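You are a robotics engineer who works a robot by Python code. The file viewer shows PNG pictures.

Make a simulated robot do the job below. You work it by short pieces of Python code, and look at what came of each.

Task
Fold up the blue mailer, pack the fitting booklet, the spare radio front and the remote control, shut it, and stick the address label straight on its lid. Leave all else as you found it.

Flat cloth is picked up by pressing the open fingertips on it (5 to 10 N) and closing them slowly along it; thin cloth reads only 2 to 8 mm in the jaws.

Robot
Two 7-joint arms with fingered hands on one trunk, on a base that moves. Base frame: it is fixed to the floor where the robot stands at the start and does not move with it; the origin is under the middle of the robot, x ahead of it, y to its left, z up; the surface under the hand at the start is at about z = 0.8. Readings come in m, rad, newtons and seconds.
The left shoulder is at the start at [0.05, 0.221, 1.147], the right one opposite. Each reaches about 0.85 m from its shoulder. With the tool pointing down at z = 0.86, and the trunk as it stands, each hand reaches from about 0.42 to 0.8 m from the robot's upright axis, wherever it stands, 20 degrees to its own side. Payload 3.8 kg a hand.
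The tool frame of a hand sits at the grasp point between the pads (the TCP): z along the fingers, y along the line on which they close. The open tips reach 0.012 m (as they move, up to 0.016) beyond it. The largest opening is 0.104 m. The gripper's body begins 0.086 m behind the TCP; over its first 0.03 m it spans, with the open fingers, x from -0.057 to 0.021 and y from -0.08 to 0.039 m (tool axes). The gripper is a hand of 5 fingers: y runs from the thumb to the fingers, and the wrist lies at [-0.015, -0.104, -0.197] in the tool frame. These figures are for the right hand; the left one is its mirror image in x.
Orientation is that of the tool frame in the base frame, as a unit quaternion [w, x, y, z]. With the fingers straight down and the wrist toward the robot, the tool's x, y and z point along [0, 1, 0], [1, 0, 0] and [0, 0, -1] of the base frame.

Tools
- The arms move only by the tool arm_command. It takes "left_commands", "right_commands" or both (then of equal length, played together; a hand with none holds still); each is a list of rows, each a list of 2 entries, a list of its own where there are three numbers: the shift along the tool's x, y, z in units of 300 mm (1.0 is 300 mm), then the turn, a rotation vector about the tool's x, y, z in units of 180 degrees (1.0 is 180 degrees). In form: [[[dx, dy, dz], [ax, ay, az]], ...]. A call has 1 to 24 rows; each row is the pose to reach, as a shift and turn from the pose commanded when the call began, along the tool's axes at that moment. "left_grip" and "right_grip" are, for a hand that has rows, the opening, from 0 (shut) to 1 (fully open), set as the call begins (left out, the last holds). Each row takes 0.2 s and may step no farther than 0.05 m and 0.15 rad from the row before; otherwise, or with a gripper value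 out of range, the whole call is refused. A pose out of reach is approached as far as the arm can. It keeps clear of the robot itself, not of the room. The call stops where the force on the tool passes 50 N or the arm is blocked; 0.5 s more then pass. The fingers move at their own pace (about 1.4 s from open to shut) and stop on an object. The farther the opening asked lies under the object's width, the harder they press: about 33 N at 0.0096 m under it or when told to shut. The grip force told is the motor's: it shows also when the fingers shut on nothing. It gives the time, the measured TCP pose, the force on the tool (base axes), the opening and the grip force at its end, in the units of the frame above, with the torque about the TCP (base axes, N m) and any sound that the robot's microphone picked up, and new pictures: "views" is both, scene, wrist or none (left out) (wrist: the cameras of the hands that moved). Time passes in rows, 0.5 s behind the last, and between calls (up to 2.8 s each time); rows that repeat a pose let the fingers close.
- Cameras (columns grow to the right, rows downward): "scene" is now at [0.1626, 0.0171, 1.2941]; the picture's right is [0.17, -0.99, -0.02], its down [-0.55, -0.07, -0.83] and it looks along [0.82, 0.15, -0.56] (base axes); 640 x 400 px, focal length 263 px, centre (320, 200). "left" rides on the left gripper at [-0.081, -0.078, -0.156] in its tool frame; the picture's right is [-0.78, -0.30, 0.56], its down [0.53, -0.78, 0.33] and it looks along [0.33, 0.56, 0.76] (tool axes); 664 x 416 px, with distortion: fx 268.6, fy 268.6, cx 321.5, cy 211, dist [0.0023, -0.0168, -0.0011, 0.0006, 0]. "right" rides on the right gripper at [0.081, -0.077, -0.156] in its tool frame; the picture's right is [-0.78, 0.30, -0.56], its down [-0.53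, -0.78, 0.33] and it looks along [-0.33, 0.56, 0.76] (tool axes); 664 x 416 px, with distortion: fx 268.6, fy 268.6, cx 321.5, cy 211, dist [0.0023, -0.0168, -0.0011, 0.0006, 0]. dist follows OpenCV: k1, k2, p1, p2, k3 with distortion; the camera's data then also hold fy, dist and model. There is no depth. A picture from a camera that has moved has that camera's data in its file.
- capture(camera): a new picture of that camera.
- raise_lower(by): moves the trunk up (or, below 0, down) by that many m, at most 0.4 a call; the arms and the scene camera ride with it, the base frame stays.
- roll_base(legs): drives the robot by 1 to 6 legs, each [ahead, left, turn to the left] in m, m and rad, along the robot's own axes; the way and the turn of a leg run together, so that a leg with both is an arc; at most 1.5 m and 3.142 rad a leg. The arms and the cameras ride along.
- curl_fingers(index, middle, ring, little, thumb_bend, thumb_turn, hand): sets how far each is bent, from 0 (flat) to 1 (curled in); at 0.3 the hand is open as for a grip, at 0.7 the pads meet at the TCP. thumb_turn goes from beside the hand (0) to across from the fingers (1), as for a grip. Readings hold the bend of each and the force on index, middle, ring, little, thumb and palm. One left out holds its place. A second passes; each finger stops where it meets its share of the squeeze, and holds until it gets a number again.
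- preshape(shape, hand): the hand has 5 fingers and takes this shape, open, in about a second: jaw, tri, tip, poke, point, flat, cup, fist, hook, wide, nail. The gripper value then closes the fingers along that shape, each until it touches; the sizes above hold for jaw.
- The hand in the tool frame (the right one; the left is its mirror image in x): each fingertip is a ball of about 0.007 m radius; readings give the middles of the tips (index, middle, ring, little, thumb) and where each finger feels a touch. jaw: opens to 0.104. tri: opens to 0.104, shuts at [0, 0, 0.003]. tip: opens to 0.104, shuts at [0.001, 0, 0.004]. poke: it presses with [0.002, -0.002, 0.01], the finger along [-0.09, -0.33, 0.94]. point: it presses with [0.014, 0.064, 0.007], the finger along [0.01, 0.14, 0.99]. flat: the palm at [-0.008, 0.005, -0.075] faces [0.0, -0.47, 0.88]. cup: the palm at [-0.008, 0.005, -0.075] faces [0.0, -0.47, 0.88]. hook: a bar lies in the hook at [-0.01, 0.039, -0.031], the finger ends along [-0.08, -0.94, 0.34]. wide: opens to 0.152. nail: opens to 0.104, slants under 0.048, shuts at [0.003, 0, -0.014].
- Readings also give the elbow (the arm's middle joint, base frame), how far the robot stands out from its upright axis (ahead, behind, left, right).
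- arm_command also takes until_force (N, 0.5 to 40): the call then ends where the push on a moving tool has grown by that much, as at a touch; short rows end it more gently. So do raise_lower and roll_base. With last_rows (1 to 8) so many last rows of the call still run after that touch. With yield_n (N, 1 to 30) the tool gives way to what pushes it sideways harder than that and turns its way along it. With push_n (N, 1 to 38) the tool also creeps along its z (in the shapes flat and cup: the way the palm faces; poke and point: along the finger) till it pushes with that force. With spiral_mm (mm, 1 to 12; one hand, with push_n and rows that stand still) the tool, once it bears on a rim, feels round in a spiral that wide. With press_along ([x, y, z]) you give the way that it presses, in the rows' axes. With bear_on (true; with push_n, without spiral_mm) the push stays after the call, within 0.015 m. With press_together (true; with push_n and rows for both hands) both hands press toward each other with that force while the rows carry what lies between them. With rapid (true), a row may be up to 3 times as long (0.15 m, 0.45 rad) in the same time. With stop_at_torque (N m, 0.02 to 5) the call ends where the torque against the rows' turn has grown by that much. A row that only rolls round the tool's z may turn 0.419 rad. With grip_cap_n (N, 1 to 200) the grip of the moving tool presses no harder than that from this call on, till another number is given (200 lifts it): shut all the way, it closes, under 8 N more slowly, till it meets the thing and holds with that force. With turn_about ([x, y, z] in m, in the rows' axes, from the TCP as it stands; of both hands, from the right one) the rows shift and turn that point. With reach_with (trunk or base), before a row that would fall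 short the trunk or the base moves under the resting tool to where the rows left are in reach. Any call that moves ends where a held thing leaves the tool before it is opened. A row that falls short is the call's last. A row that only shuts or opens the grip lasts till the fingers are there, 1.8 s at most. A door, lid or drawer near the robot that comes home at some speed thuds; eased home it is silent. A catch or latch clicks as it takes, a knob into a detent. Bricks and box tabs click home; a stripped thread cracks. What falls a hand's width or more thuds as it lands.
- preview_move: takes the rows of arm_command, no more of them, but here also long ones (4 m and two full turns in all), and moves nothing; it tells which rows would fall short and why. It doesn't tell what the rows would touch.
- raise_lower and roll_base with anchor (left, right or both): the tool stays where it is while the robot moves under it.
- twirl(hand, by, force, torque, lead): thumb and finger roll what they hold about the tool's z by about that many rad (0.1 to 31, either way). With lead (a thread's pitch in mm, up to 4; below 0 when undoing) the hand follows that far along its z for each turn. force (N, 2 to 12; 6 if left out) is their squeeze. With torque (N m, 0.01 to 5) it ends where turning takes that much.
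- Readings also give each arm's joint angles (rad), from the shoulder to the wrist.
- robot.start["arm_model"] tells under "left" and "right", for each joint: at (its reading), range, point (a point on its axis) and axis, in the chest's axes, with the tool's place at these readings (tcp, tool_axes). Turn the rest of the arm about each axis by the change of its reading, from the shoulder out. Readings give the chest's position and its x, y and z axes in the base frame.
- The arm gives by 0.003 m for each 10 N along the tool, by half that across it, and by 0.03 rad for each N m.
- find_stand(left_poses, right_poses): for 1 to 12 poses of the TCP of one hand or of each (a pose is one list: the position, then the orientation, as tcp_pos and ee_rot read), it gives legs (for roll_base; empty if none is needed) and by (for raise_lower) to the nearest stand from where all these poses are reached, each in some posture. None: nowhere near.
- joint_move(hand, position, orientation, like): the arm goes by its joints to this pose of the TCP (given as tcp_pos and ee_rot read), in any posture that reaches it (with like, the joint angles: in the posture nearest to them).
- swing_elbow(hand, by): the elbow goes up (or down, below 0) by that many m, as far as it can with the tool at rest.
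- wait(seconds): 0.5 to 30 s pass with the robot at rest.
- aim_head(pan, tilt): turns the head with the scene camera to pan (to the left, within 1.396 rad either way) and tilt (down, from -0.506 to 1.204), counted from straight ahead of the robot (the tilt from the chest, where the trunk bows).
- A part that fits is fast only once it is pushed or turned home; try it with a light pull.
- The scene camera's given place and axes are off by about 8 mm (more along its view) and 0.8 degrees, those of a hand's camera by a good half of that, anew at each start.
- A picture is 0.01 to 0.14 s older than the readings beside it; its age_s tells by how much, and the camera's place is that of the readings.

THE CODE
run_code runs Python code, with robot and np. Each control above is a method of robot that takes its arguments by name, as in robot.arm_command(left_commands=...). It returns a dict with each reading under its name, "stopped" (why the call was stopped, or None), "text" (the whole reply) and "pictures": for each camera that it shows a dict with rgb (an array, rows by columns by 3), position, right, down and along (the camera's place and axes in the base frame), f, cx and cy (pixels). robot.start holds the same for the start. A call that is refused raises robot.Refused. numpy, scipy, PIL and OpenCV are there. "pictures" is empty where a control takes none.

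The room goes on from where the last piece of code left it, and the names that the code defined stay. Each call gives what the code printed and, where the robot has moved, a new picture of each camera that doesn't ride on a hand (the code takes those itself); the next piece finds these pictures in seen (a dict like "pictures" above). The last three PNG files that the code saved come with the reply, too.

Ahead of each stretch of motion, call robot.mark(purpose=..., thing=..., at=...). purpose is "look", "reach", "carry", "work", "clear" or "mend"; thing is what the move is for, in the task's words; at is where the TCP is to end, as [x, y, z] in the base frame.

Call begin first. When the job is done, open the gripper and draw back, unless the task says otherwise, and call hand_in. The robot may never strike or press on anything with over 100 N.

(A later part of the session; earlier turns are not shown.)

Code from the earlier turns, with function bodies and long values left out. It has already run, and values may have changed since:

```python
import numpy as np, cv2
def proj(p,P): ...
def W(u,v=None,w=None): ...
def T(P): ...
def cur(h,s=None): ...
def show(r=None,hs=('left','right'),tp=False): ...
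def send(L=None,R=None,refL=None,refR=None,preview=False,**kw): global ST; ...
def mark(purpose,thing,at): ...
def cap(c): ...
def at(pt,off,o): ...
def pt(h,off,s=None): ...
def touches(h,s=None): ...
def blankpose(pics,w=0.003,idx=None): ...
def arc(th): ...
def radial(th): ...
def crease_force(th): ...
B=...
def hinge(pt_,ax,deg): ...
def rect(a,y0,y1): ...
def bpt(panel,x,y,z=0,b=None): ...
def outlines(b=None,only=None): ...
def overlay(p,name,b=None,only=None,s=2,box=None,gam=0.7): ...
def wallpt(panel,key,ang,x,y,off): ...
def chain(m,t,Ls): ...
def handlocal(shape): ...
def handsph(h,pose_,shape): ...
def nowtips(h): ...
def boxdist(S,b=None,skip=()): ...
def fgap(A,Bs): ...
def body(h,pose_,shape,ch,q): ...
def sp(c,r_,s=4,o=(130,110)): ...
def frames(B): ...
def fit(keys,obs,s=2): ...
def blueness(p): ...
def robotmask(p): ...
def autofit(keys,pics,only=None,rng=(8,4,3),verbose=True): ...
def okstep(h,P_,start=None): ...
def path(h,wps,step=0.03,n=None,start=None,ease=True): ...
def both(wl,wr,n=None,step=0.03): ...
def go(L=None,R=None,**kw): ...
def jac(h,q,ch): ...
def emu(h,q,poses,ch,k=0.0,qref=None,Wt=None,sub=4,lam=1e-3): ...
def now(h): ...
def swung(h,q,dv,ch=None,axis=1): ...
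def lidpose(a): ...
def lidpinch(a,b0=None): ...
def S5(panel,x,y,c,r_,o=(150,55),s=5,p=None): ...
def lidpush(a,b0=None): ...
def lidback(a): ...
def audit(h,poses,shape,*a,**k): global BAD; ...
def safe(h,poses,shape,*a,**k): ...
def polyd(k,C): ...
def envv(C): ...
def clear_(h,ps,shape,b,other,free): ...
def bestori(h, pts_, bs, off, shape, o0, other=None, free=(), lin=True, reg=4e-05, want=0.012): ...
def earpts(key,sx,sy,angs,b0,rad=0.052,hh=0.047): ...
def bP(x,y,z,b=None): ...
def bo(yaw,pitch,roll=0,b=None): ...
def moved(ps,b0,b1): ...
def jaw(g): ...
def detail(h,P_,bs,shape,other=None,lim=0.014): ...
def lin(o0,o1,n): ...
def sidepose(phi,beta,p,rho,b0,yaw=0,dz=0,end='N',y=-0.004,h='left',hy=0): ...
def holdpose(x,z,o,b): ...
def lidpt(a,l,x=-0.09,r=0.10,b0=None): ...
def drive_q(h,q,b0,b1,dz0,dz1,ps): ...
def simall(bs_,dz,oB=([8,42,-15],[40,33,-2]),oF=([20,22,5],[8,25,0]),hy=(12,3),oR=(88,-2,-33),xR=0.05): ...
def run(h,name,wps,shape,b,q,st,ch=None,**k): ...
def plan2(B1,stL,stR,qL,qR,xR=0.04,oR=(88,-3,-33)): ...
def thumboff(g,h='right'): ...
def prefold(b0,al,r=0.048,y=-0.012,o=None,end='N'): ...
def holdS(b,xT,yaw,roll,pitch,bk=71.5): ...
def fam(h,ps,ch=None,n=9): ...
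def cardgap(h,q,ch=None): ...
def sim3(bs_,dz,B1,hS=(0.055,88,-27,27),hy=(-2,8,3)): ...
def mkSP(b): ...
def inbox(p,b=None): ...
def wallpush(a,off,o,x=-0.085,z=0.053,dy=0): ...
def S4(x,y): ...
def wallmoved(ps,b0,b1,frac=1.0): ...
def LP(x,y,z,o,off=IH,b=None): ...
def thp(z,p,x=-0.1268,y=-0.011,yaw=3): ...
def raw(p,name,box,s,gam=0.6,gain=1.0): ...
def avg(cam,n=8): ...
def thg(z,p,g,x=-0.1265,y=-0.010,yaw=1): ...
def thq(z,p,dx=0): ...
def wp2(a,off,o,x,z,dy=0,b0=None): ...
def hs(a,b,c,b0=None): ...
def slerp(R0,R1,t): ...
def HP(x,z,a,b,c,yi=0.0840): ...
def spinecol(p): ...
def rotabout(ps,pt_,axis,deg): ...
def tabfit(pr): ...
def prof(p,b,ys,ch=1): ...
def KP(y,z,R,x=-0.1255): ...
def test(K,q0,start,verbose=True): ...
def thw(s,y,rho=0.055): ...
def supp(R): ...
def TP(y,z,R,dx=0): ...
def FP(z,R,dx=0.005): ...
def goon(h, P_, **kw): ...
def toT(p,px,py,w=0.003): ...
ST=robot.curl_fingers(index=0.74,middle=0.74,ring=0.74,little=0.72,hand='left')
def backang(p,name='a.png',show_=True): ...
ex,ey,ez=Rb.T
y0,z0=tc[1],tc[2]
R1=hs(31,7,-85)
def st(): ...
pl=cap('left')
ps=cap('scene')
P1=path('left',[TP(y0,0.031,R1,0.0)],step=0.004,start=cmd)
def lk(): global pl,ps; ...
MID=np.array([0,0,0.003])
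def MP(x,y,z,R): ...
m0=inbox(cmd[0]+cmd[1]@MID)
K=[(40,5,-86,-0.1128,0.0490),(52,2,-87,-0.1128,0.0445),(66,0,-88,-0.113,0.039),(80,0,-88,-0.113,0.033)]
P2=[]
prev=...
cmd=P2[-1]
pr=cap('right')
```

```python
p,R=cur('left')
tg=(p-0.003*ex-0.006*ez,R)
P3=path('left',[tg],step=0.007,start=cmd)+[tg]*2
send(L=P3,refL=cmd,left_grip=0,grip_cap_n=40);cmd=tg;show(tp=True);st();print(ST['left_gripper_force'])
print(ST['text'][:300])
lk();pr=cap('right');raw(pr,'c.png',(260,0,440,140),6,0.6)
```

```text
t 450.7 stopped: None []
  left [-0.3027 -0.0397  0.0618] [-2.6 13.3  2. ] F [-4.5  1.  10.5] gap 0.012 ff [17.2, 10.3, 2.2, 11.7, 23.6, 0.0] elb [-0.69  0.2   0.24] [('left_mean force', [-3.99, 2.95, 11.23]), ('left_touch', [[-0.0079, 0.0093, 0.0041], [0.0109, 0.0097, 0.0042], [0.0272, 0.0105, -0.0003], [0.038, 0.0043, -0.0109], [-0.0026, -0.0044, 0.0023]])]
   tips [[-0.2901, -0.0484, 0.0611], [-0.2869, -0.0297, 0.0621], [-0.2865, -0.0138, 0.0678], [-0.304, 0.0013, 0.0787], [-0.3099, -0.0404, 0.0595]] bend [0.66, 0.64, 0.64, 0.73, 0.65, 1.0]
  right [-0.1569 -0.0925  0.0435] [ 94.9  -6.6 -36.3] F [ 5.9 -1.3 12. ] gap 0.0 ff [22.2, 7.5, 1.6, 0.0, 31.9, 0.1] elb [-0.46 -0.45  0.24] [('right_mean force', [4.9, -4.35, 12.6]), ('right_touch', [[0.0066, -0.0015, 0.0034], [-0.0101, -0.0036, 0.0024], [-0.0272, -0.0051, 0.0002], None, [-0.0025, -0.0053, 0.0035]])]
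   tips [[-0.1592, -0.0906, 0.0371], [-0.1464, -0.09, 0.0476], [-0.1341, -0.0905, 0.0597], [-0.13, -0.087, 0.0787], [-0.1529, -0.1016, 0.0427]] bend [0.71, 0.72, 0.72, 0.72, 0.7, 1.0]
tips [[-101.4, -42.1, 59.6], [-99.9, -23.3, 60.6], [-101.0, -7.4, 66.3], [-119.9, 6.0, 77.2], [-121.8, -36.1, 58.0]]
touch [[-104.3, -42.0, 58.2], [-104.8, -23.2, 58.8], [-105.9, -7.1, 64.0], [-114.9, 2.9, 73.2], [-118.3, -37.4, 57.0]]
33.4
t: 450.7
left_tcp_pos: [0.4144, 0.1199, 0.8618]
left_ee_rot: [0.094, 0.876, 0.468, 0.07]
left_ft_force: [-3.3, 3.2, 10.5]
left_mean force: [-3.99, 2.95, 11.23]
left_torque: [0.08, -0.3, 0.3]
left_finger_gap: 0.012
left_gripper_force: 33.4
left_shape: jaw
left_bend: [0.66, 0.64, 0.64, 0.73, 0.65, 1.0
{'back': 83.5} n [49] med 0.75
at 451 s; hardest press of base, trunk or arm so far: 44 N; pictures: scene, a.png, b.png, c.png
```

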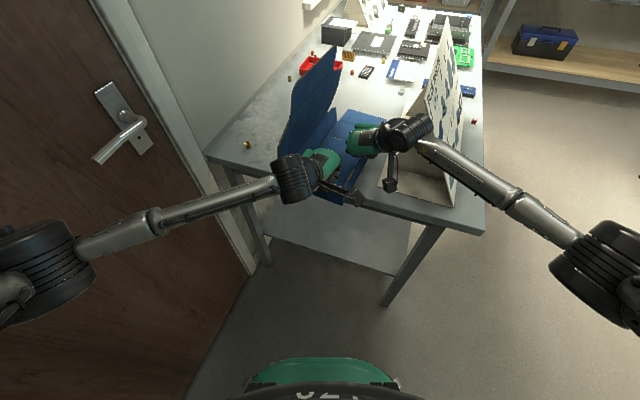

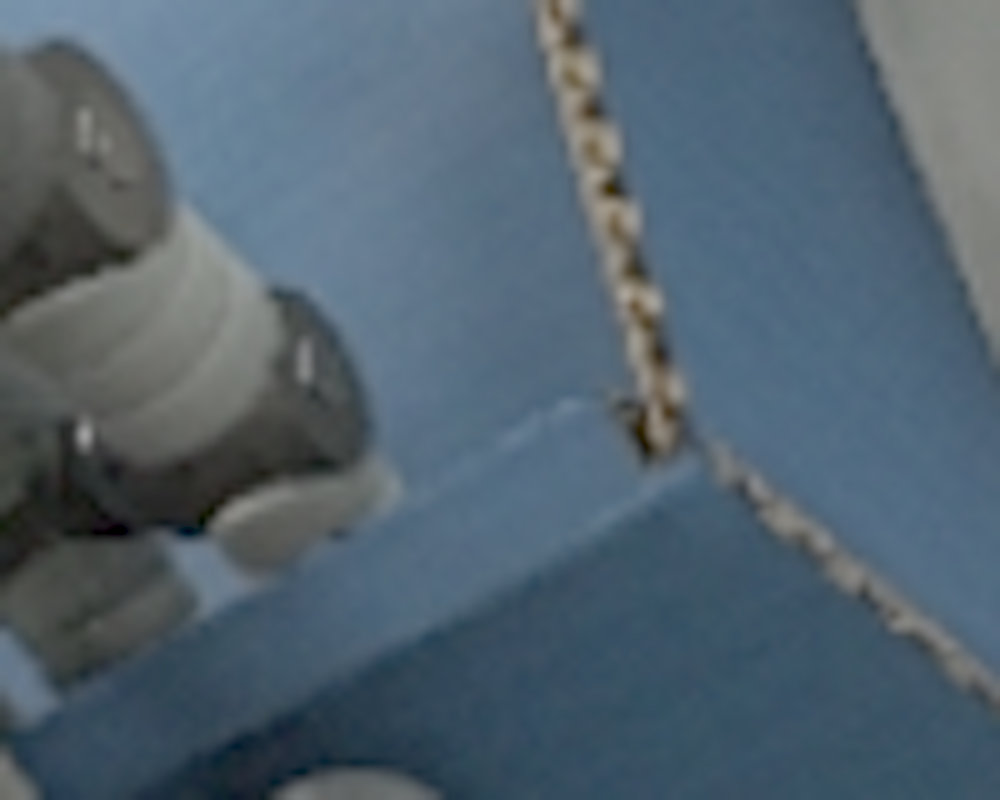

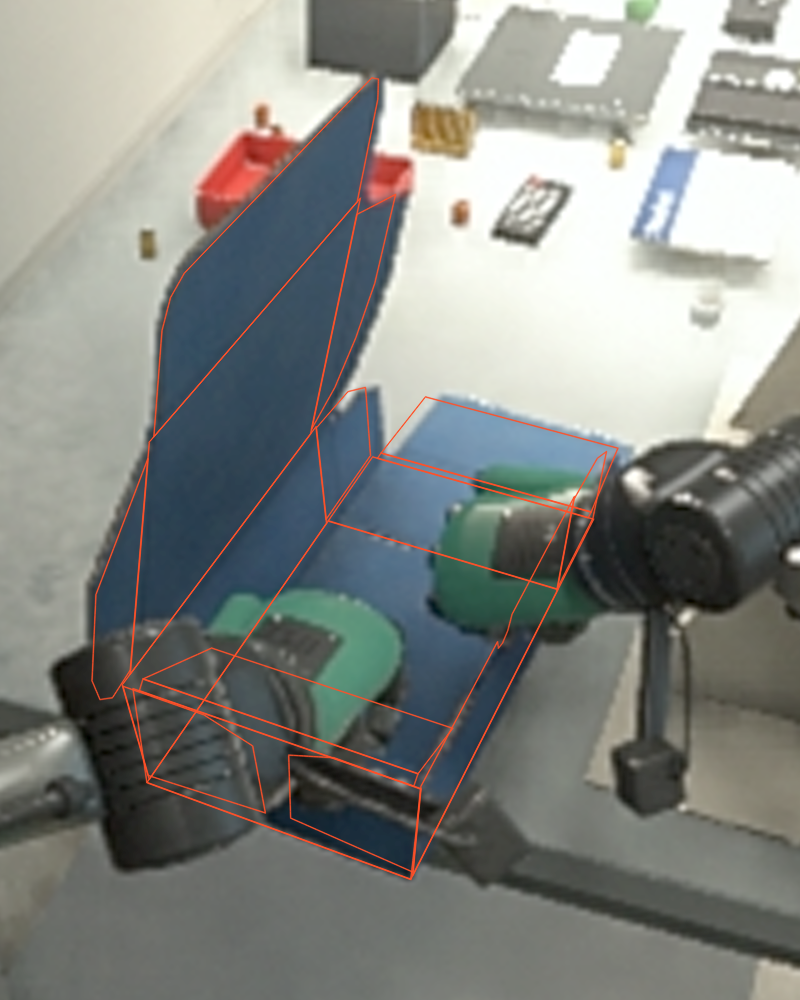

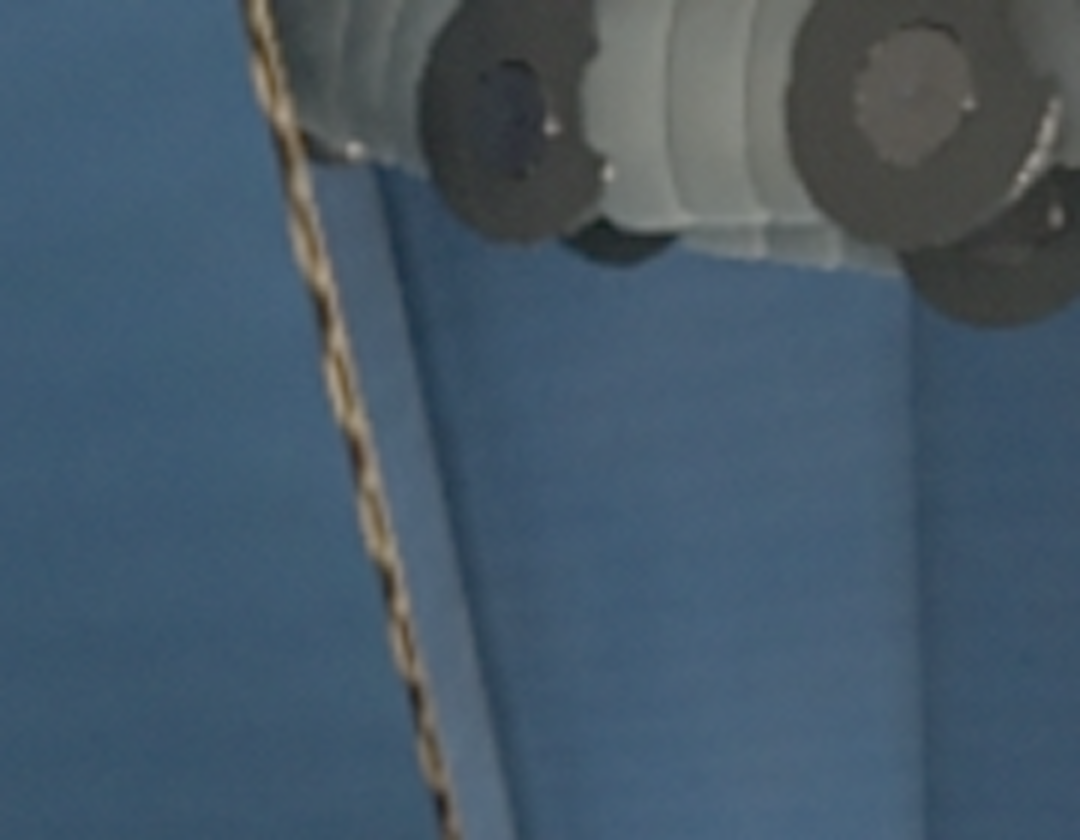

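```python
pl=avg('left',3);ps=cap('scene');pr=cap('right')
autofit(['u','v','yaw','front','back'],[ps,pr],only=['base','front','lid','tuck','s2F','sF','wF'])
c=proj(pl,W(bP(-0.114,-0.0715,0.072)))[0];print(c,inbox(T(pl['position'])))
for d in np.eye(3): print((proj(pl,W(bP(*(np.array([-0.114,-0.0715,0.072])+0.001*d))))[0]-c).round(2))
c=c.astype(int);print(c-[25,25]);raw(pl,'a.png',(c[0]-25,c[1]-25,c[0]+20,c[1]+20),22,0.5)
overlay(pl,'b.png');overlay(pr,'c.png');print(ST['t'])
```

```text
{'u': -0.1846, 'v': -0.0175, 'yaw': -6.2, 'front': 92.4, 'back': 83.3} n [89, 67] med 0.32
[358.48080123 229.44967518] [-0.21847603 -0.12736712  0.19319293]
[-0.33 -1.22]
[-1.31  0.77]
[-0.9 -0.7]
[333 204]
450.7
at 451 s; hardest press of base, trunk or arm so far: 44 N; pictures: a.png, b.png, c.png
```

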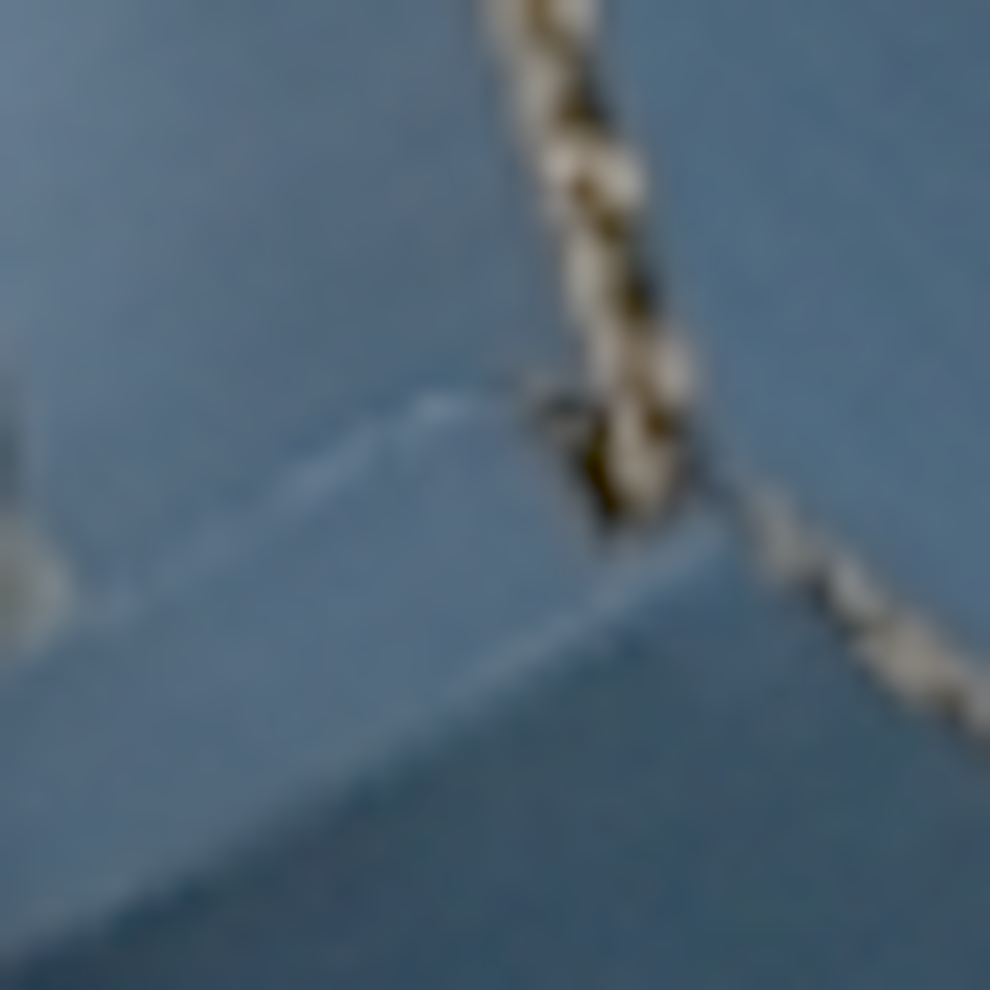

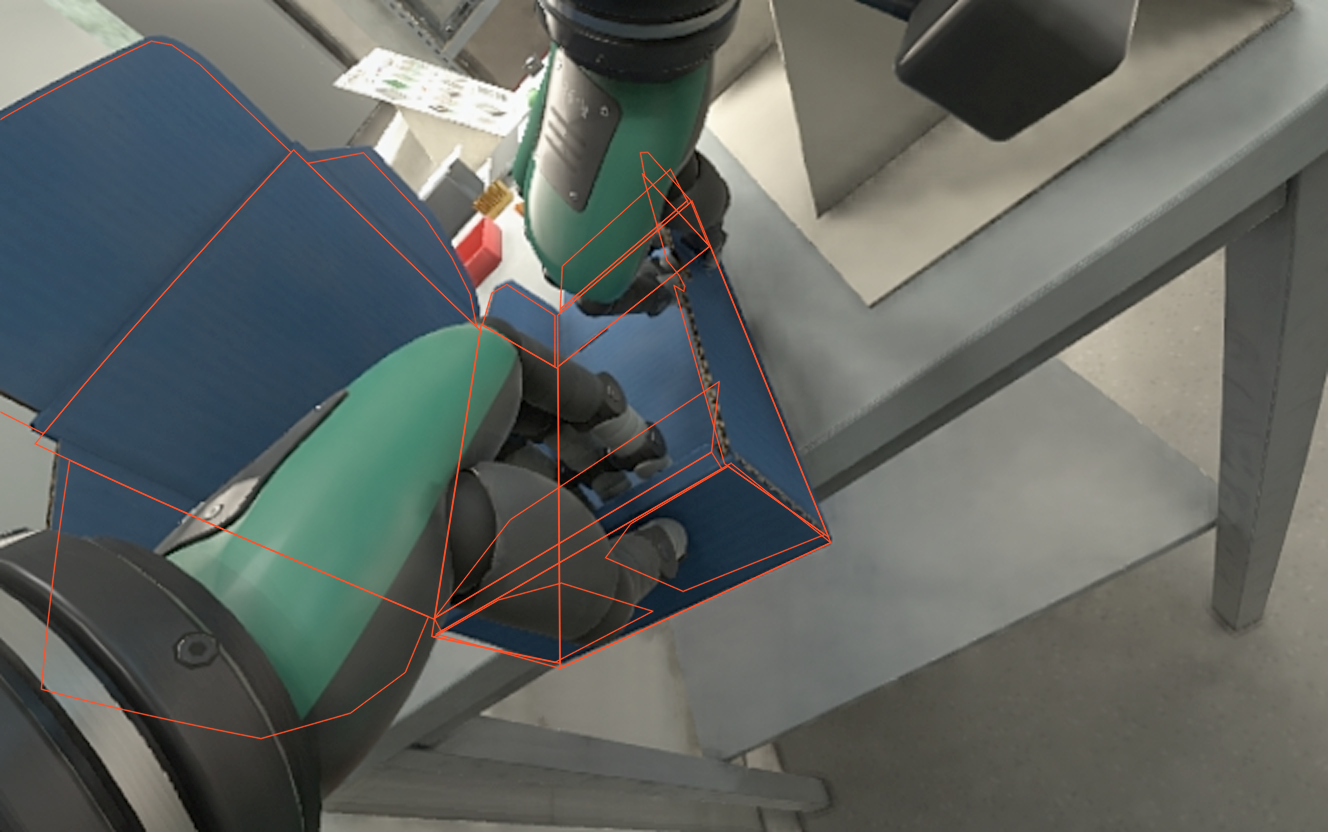

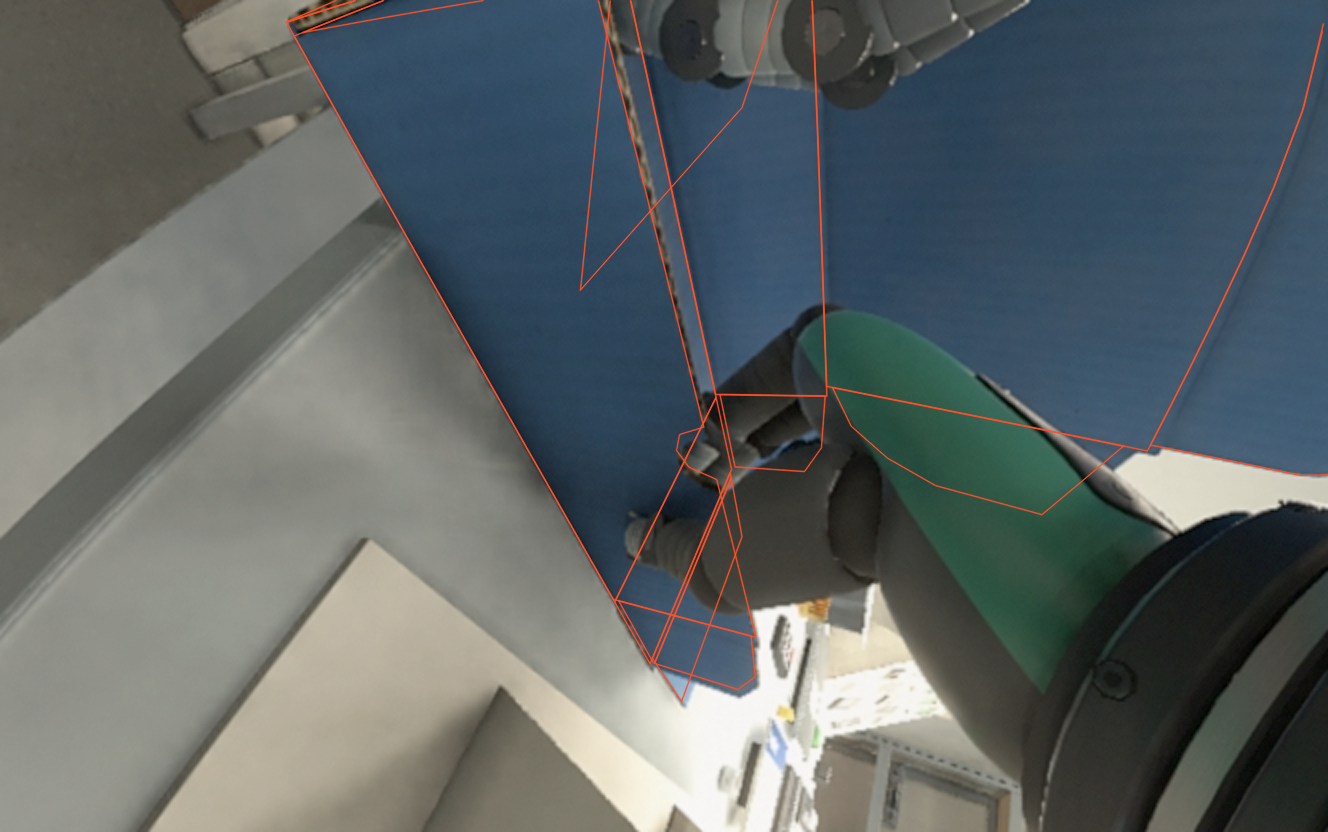

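```python
Rb=frames(B)['base'][:3,:3];ex,ey,ez=Rb.T
st()
m0=inbox(cmd[0]+cmd[1]@MID);print(m0,inbox(cur('left')[0]+cur('left')[1]@MID))
xo=inbox(cur('left')[0]+cur('left')[1]@np.array(ST['left_touch'][4]))[0];print('outer face',xo)
```

```text
tips [[-101.5, -42.2, 59.6], [-100.3, -23.3, 60.6], [-101.6, -7.4, 66.3], [-120.7, 5.7, 77.2], [-122.0, -36.4, 58.0]]
touch [[-104.4, -42.1, 58.2], [-105.2, -23.3, 58.8], [-106.5, -7.3, 64.0], [-115.6, 2.7, 73.2], [-118.5, -37.7, 57.0]]
[-0.11520505 -0.0347925   0.05007029] [-0.11423606 -0.03478711  0.0573824 ]
outer face -0.11850574290555818
at 451 s; hardest press of base, trunk or arm so far: 44 N; pictures: none, as the robot has not moved
```

```python
K=[(75,0,-88,-0.1140,0.059),(68,0,-88,-0.1138,0.066),(59,0,-88,-0.1152,0.0725),(50,0,-88,-0.1178,0.0778)]
P4=path('left',[MP(k[3],m0[1],k[4],hs(*k[:3])) for k in K],n=9,start=cmd)
_=audit('left',P4,jaw(0.08),other=now('right'),skip=('sN','s1N','s2N','eFN','eBN'))
assert not BAD
mark('work','mailer inner wall',P4[-1][0])
send(L=P4,refL=cmd,left_grip=0,grip_cap_n=5);cmd=P4[-1];show(tp=True);st();print(ST['left_gripper_force'])
lk()
```

```text
left err 0.000 {'other': (0.042, 'f0', 'palm', 0)} min|j6| 0.69 limit j4 0.62 q [ 0.6   0.62 -1.16  1.89 -0.53 -0.69  1.37]
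t 453.1 stopped: stopped in row 9 (left hand): the held thing left the tool; the commanded pose is now the measured one []
  left [-0.3048 -0.039   0.0829] [-4.8 38.6 -1.3] F [-1.7 -0.3  1. ] gap 0.0078 ff [0.0, 0.0, 0.0, 0.0, 1.3, 0.0] elb [-0.76  0.21  0.2 ] [('left_touch', [None, None, None, None, [-0.0009, -0.0063, 0.0082]])]
   tips [[-0.2967, -0.0458, 0.0848], [-0.2949, -0.0284, 0.0857], [-0.2905, -0.0132, 0.0928], [-0.3017, 0.0033, 0.0963], [-0.3097, -0.0404, 0.0765]] bend [0.7, 0.69, 0.64, 0.7, 0.67, 1.0]
  right [-0.1554 -0.091   0.0423] [ 94.6  -6.4 -36.2] F [ 1.7 -0.1  2.8] gap 0.0 ff [21.4, 7.7, 1.3, 0.0, 30.0, 0.1] elb [-0.46 -0.45  0.24] [('right_touch', [[0.0056, -0.0007, 0.0052], [-0.0109, -0.0021, 0.0027], [-0.0272, -0.0053, -0.0002], None, [-0.002, -0.0052, 0.0029]])]
   tips [[-0.1576, -0.0891, 0.0359], [-0.1449, -0.0885, 0.0464], [-0.1325, -0.0891, 0.0584], [-0.1284, -0.0857, 0.0775], [-0.1514, -0.1001, 0.0415]] bend [0.71, 0.72, 0.72, 0.72, 0.7, 1.0]
tips [[-108.3, -40.3, 83.3], [-108.4, -22.8, 84.2], [-105.7, -7.2, 91.3], [-118.7, 8.0, 94.8], [-121.9, -36.4, 75.0]]
touch [None, None, None, None, [-116.8, -35.6, 71.1]]
4.4
{'back': 82.7} n [54] med 0.73
at 453 s; hardest press of base, trunk or arm so far: 44 N; pictures: scene, a.png, b.png
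```

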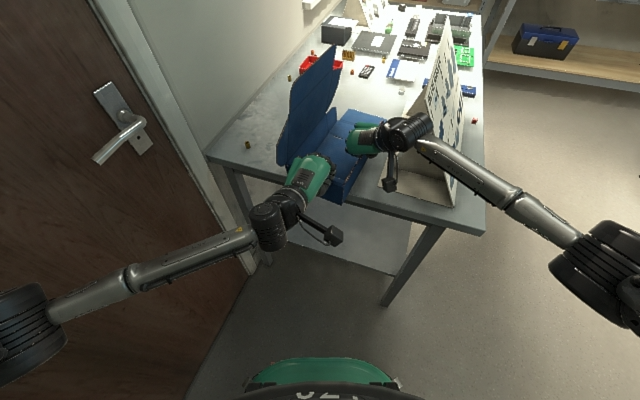

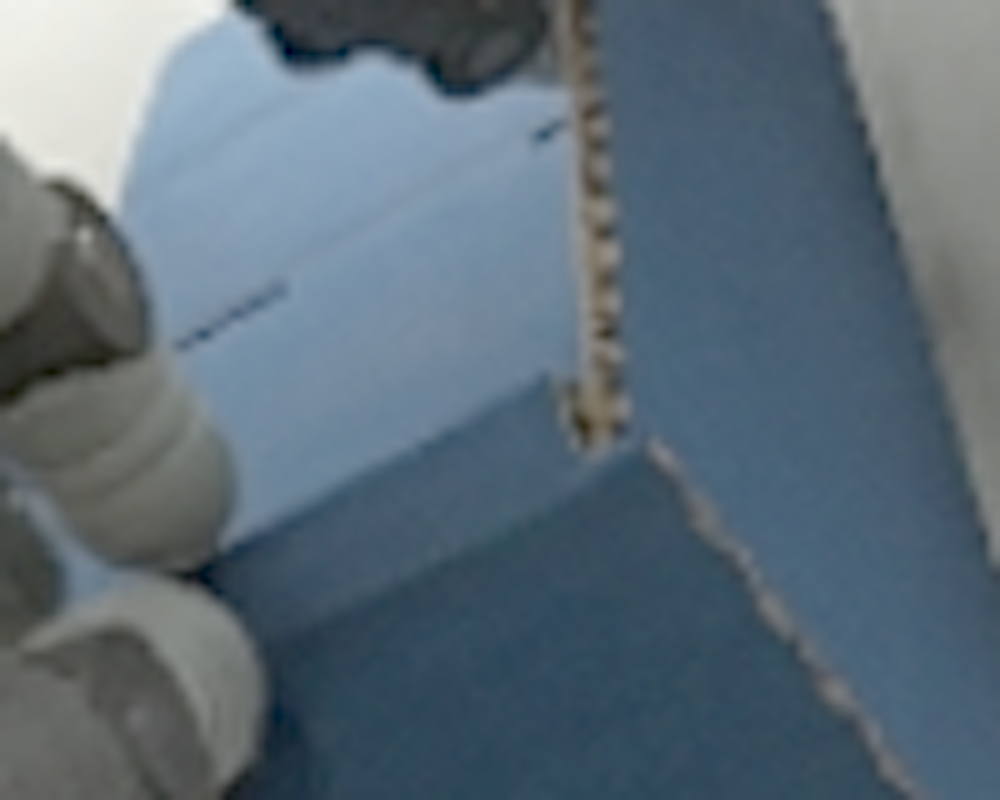

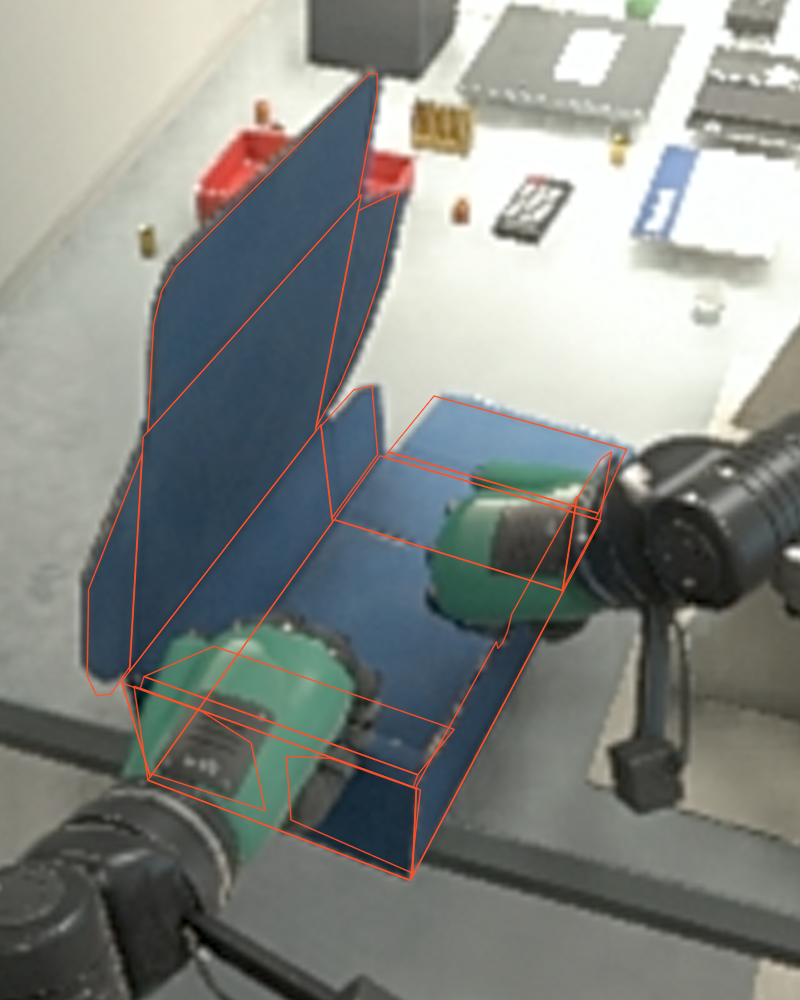

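```python
FG=np.array([0.002,0.0055,0.004])
def GP(x,y,z,R): return at(bP(x,y,z),FG,R)
p,R=cur('left');g0=inbox(p+R@FG);print(g0)
K=[(60,-0.1102,0.0815),(70,-0.1108,0.078),(78,-0.1110,0.073),(78,-0.1112,0.066)]
P5=path('left',[GP(k[1],g0[1],k[2],hs(k[0],0,-88)) for k in K],n=9)
pR,RR=cur('right');cmdR=(pR-0.007*ez,RR)
PR=[(pR-0.007*ez*min(1,(i+1)/3),RR) for i in range(len(P5))]
mark('work','mailer inner wall',P5[-1][0])
send(L=P5,R=PR,left_grip=0,grip_cap_n=40);cmd=P5[-1];show(tp=True);st();print(ST['left_gripper_force'])
lk()
```

```text
[-0.11032201 -0.03224276  0.08165764]
t 455.5 stopped: None []
  left [-0.3036 -0.0397  0.0821] [-4.4 12.7 -0.2] F [ 3.6  1.6 19.3] gap 0.0052 ff [8.0, 7.3, 0.1, 0.0, 5.4, 0.0] elb [-0.69  0.21  0.25] [('left_touch', [[-0.0062, 0.0038, 0.0063], [0.013, 0.0061, 0.0089], None, None, [0.003, -0.0031, 0.0085]])]
   tips [[-0.2963, -0.0466, 0.0811], [-0.2928, -0.029, 0.0806], [-0.2861, -0.0143, 0.0862], [-0.2995, 0.003, 0.0951], [-0.3074, -0.0396, 0.0804]] bend [0.7, 0.68, 0.64, 0.71, 0.73, 1.0]
  right [-0.1563 -0.0905  0.0422] [ 94.4  -6.  -36.8] F [ 1.6 -1.3 13.2] gap 0.0 ff [21.7, 7.8, 1.2, 0.0, 32.5, 0.0] elb [-0.46 -0.44  0.24] [('right_touch', [[0.0063, -0.0012, 0.0044], [-0.0097, -0.0023, 0.0027], [-0.0276, -0.0052, -0.0008], None, [-0.0037, -0.005, 0.0026]])]
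   tips [[-0.1585, -0.0886, 0.0357], [-0.1459, -0.0881, 0.0464], [-0.1337, -0.0887, 0.0586], [-0.1297, -0.0855, 0.0776], [-0.1524, -0.0997, 0.0414]] bend [0.71, 0.72, 0.72, 0.72, 0.7, 1.0]
tips [[-107.9, -41.1, 79.6], [-106.3, -23.2, 79.1], [-101.2, -7.8, 84.7], [-116.4, 7.9, 93.6], [-119.6, -35.3, 78.9]]
touch [[-110.6, -41.1, 75.3], [-108.4, -21.8, 73.2], None, None, [-117.1, -32.1, 71.6]]
5.2
{'back': 81.9} n [52] med 0.73
at 456 s; hardest press of base, trunk or arm so far: 44 N; pictures: scene, a.png, b.png
```

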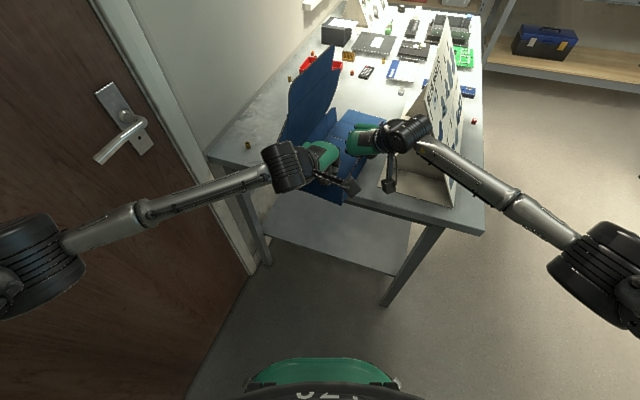

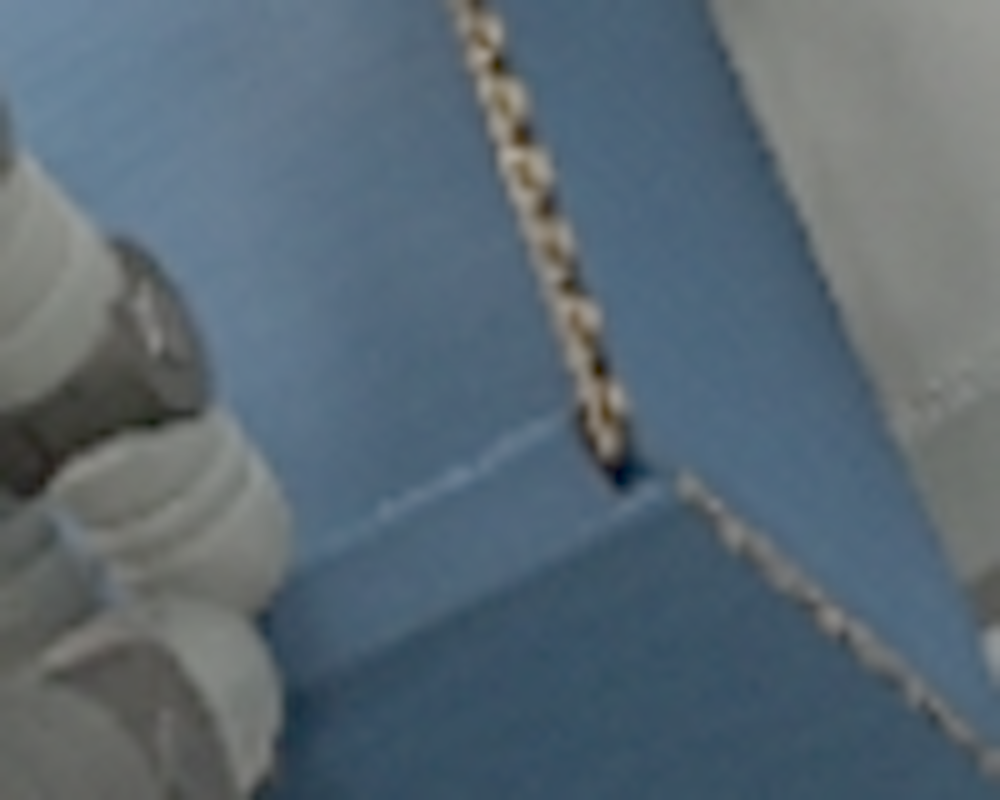

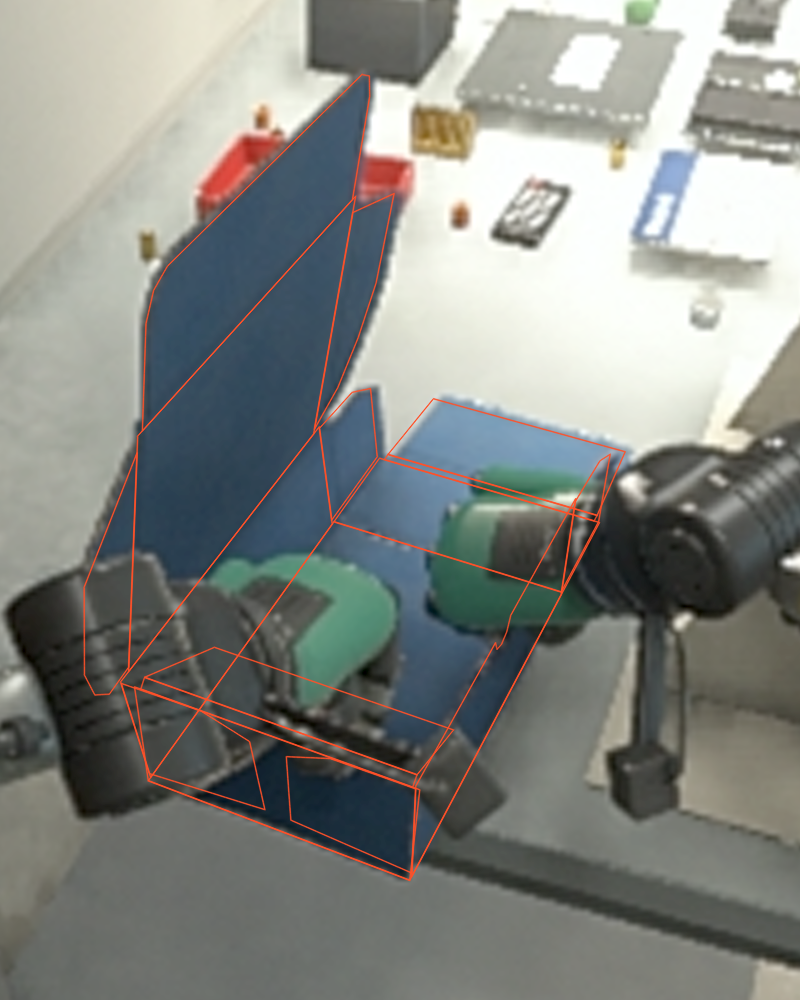

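```python
def spz(name='a.png',n=3):
    global pl
    pl=avg('left',n);o=np.array([-0.114,-0.0715,0.072])
    c=proj(pl,W(bP(*o)))[0];J=np.array([proj(pl,W(bP(*(o+0.001*d))))[0]-c for d in np.eye(3)]);print('J',J.round(2).tolist(),'cam',inbox(T(pl['position'])).round(3))
    c=c.astype(int);raw(pl,name,(c[0]-25,c[1]-25,c[0]+20,c[1]+20),22,0.5);return J
J=spz();ps=cap('scene');pr=cap('right')
b0=dict(B);autofit(['u','v','yaw','front','back'],[ps,pr],only=['base','front','lid','tuck','s2F','sF','wF'])
raw(pr,'c.png',(260,0,440,140),6,0.6);print(ST['t'])
```

```text
J [[-0.41, -1.14], [-1.25, 0.69], [-0.71, -0.62]] cam [-0.222 -0.119  0.218]
{'u': -0.1816, 'v': -0.0143, 'yaw': -6.8, 'front': 96.0, 'back': 82.5} n [85, 80] med 0.46
455.5
at 456 s; hardest press of base, trunk or arm so far: 44 N; pictures: a.png, c.png
```

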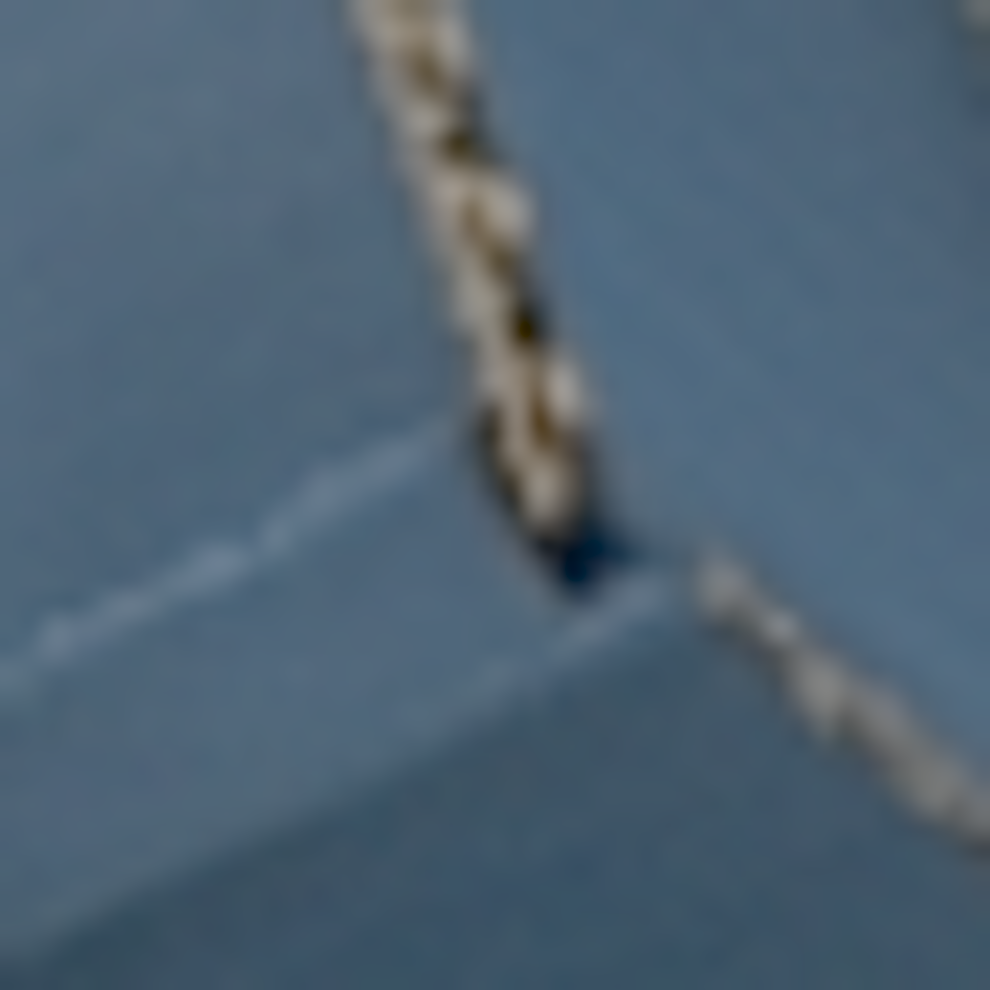

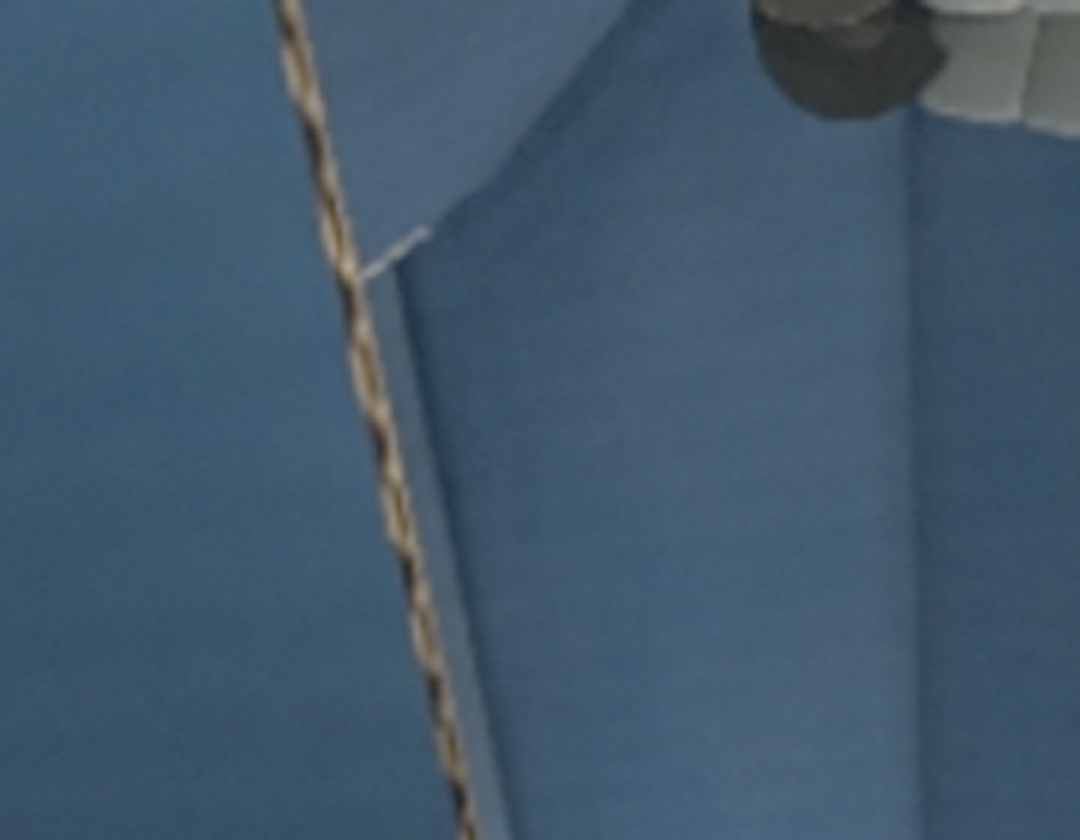

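```python
B.update(b0);B['s1N']=75;B['s2N']=70
autofit(['u','v','yaw','front'],[ps,pr],only=['base','front','s2F','sF'],rng=(5,3,2))
autofit(['back'],[ps,pr],only=['lid','tuck','wF'],rng=(5,3,2))
fit(['s2N'],[(pr,'s2N',-0.2624,0.068,260+490/6,185/6,1)])
overlay(pr,'c.png');overlay(pl,'b.png');overlay(ps,'a.png',s=5,box=(260,30,420,230))
```

```text
{'u': -0.1808, 'v': -0.0143, 'yaw': -6.7, 'front': 52.9} n [29, 86] med 0.22
{'back': 82.5} n [52, 1] med 0.49
{'s2N': 68.3401} [-5.1  4.5]
at 456 s; hardest press of base, trunk or arm so far: 44 N; pictures: c.png, b.png, a.png
```

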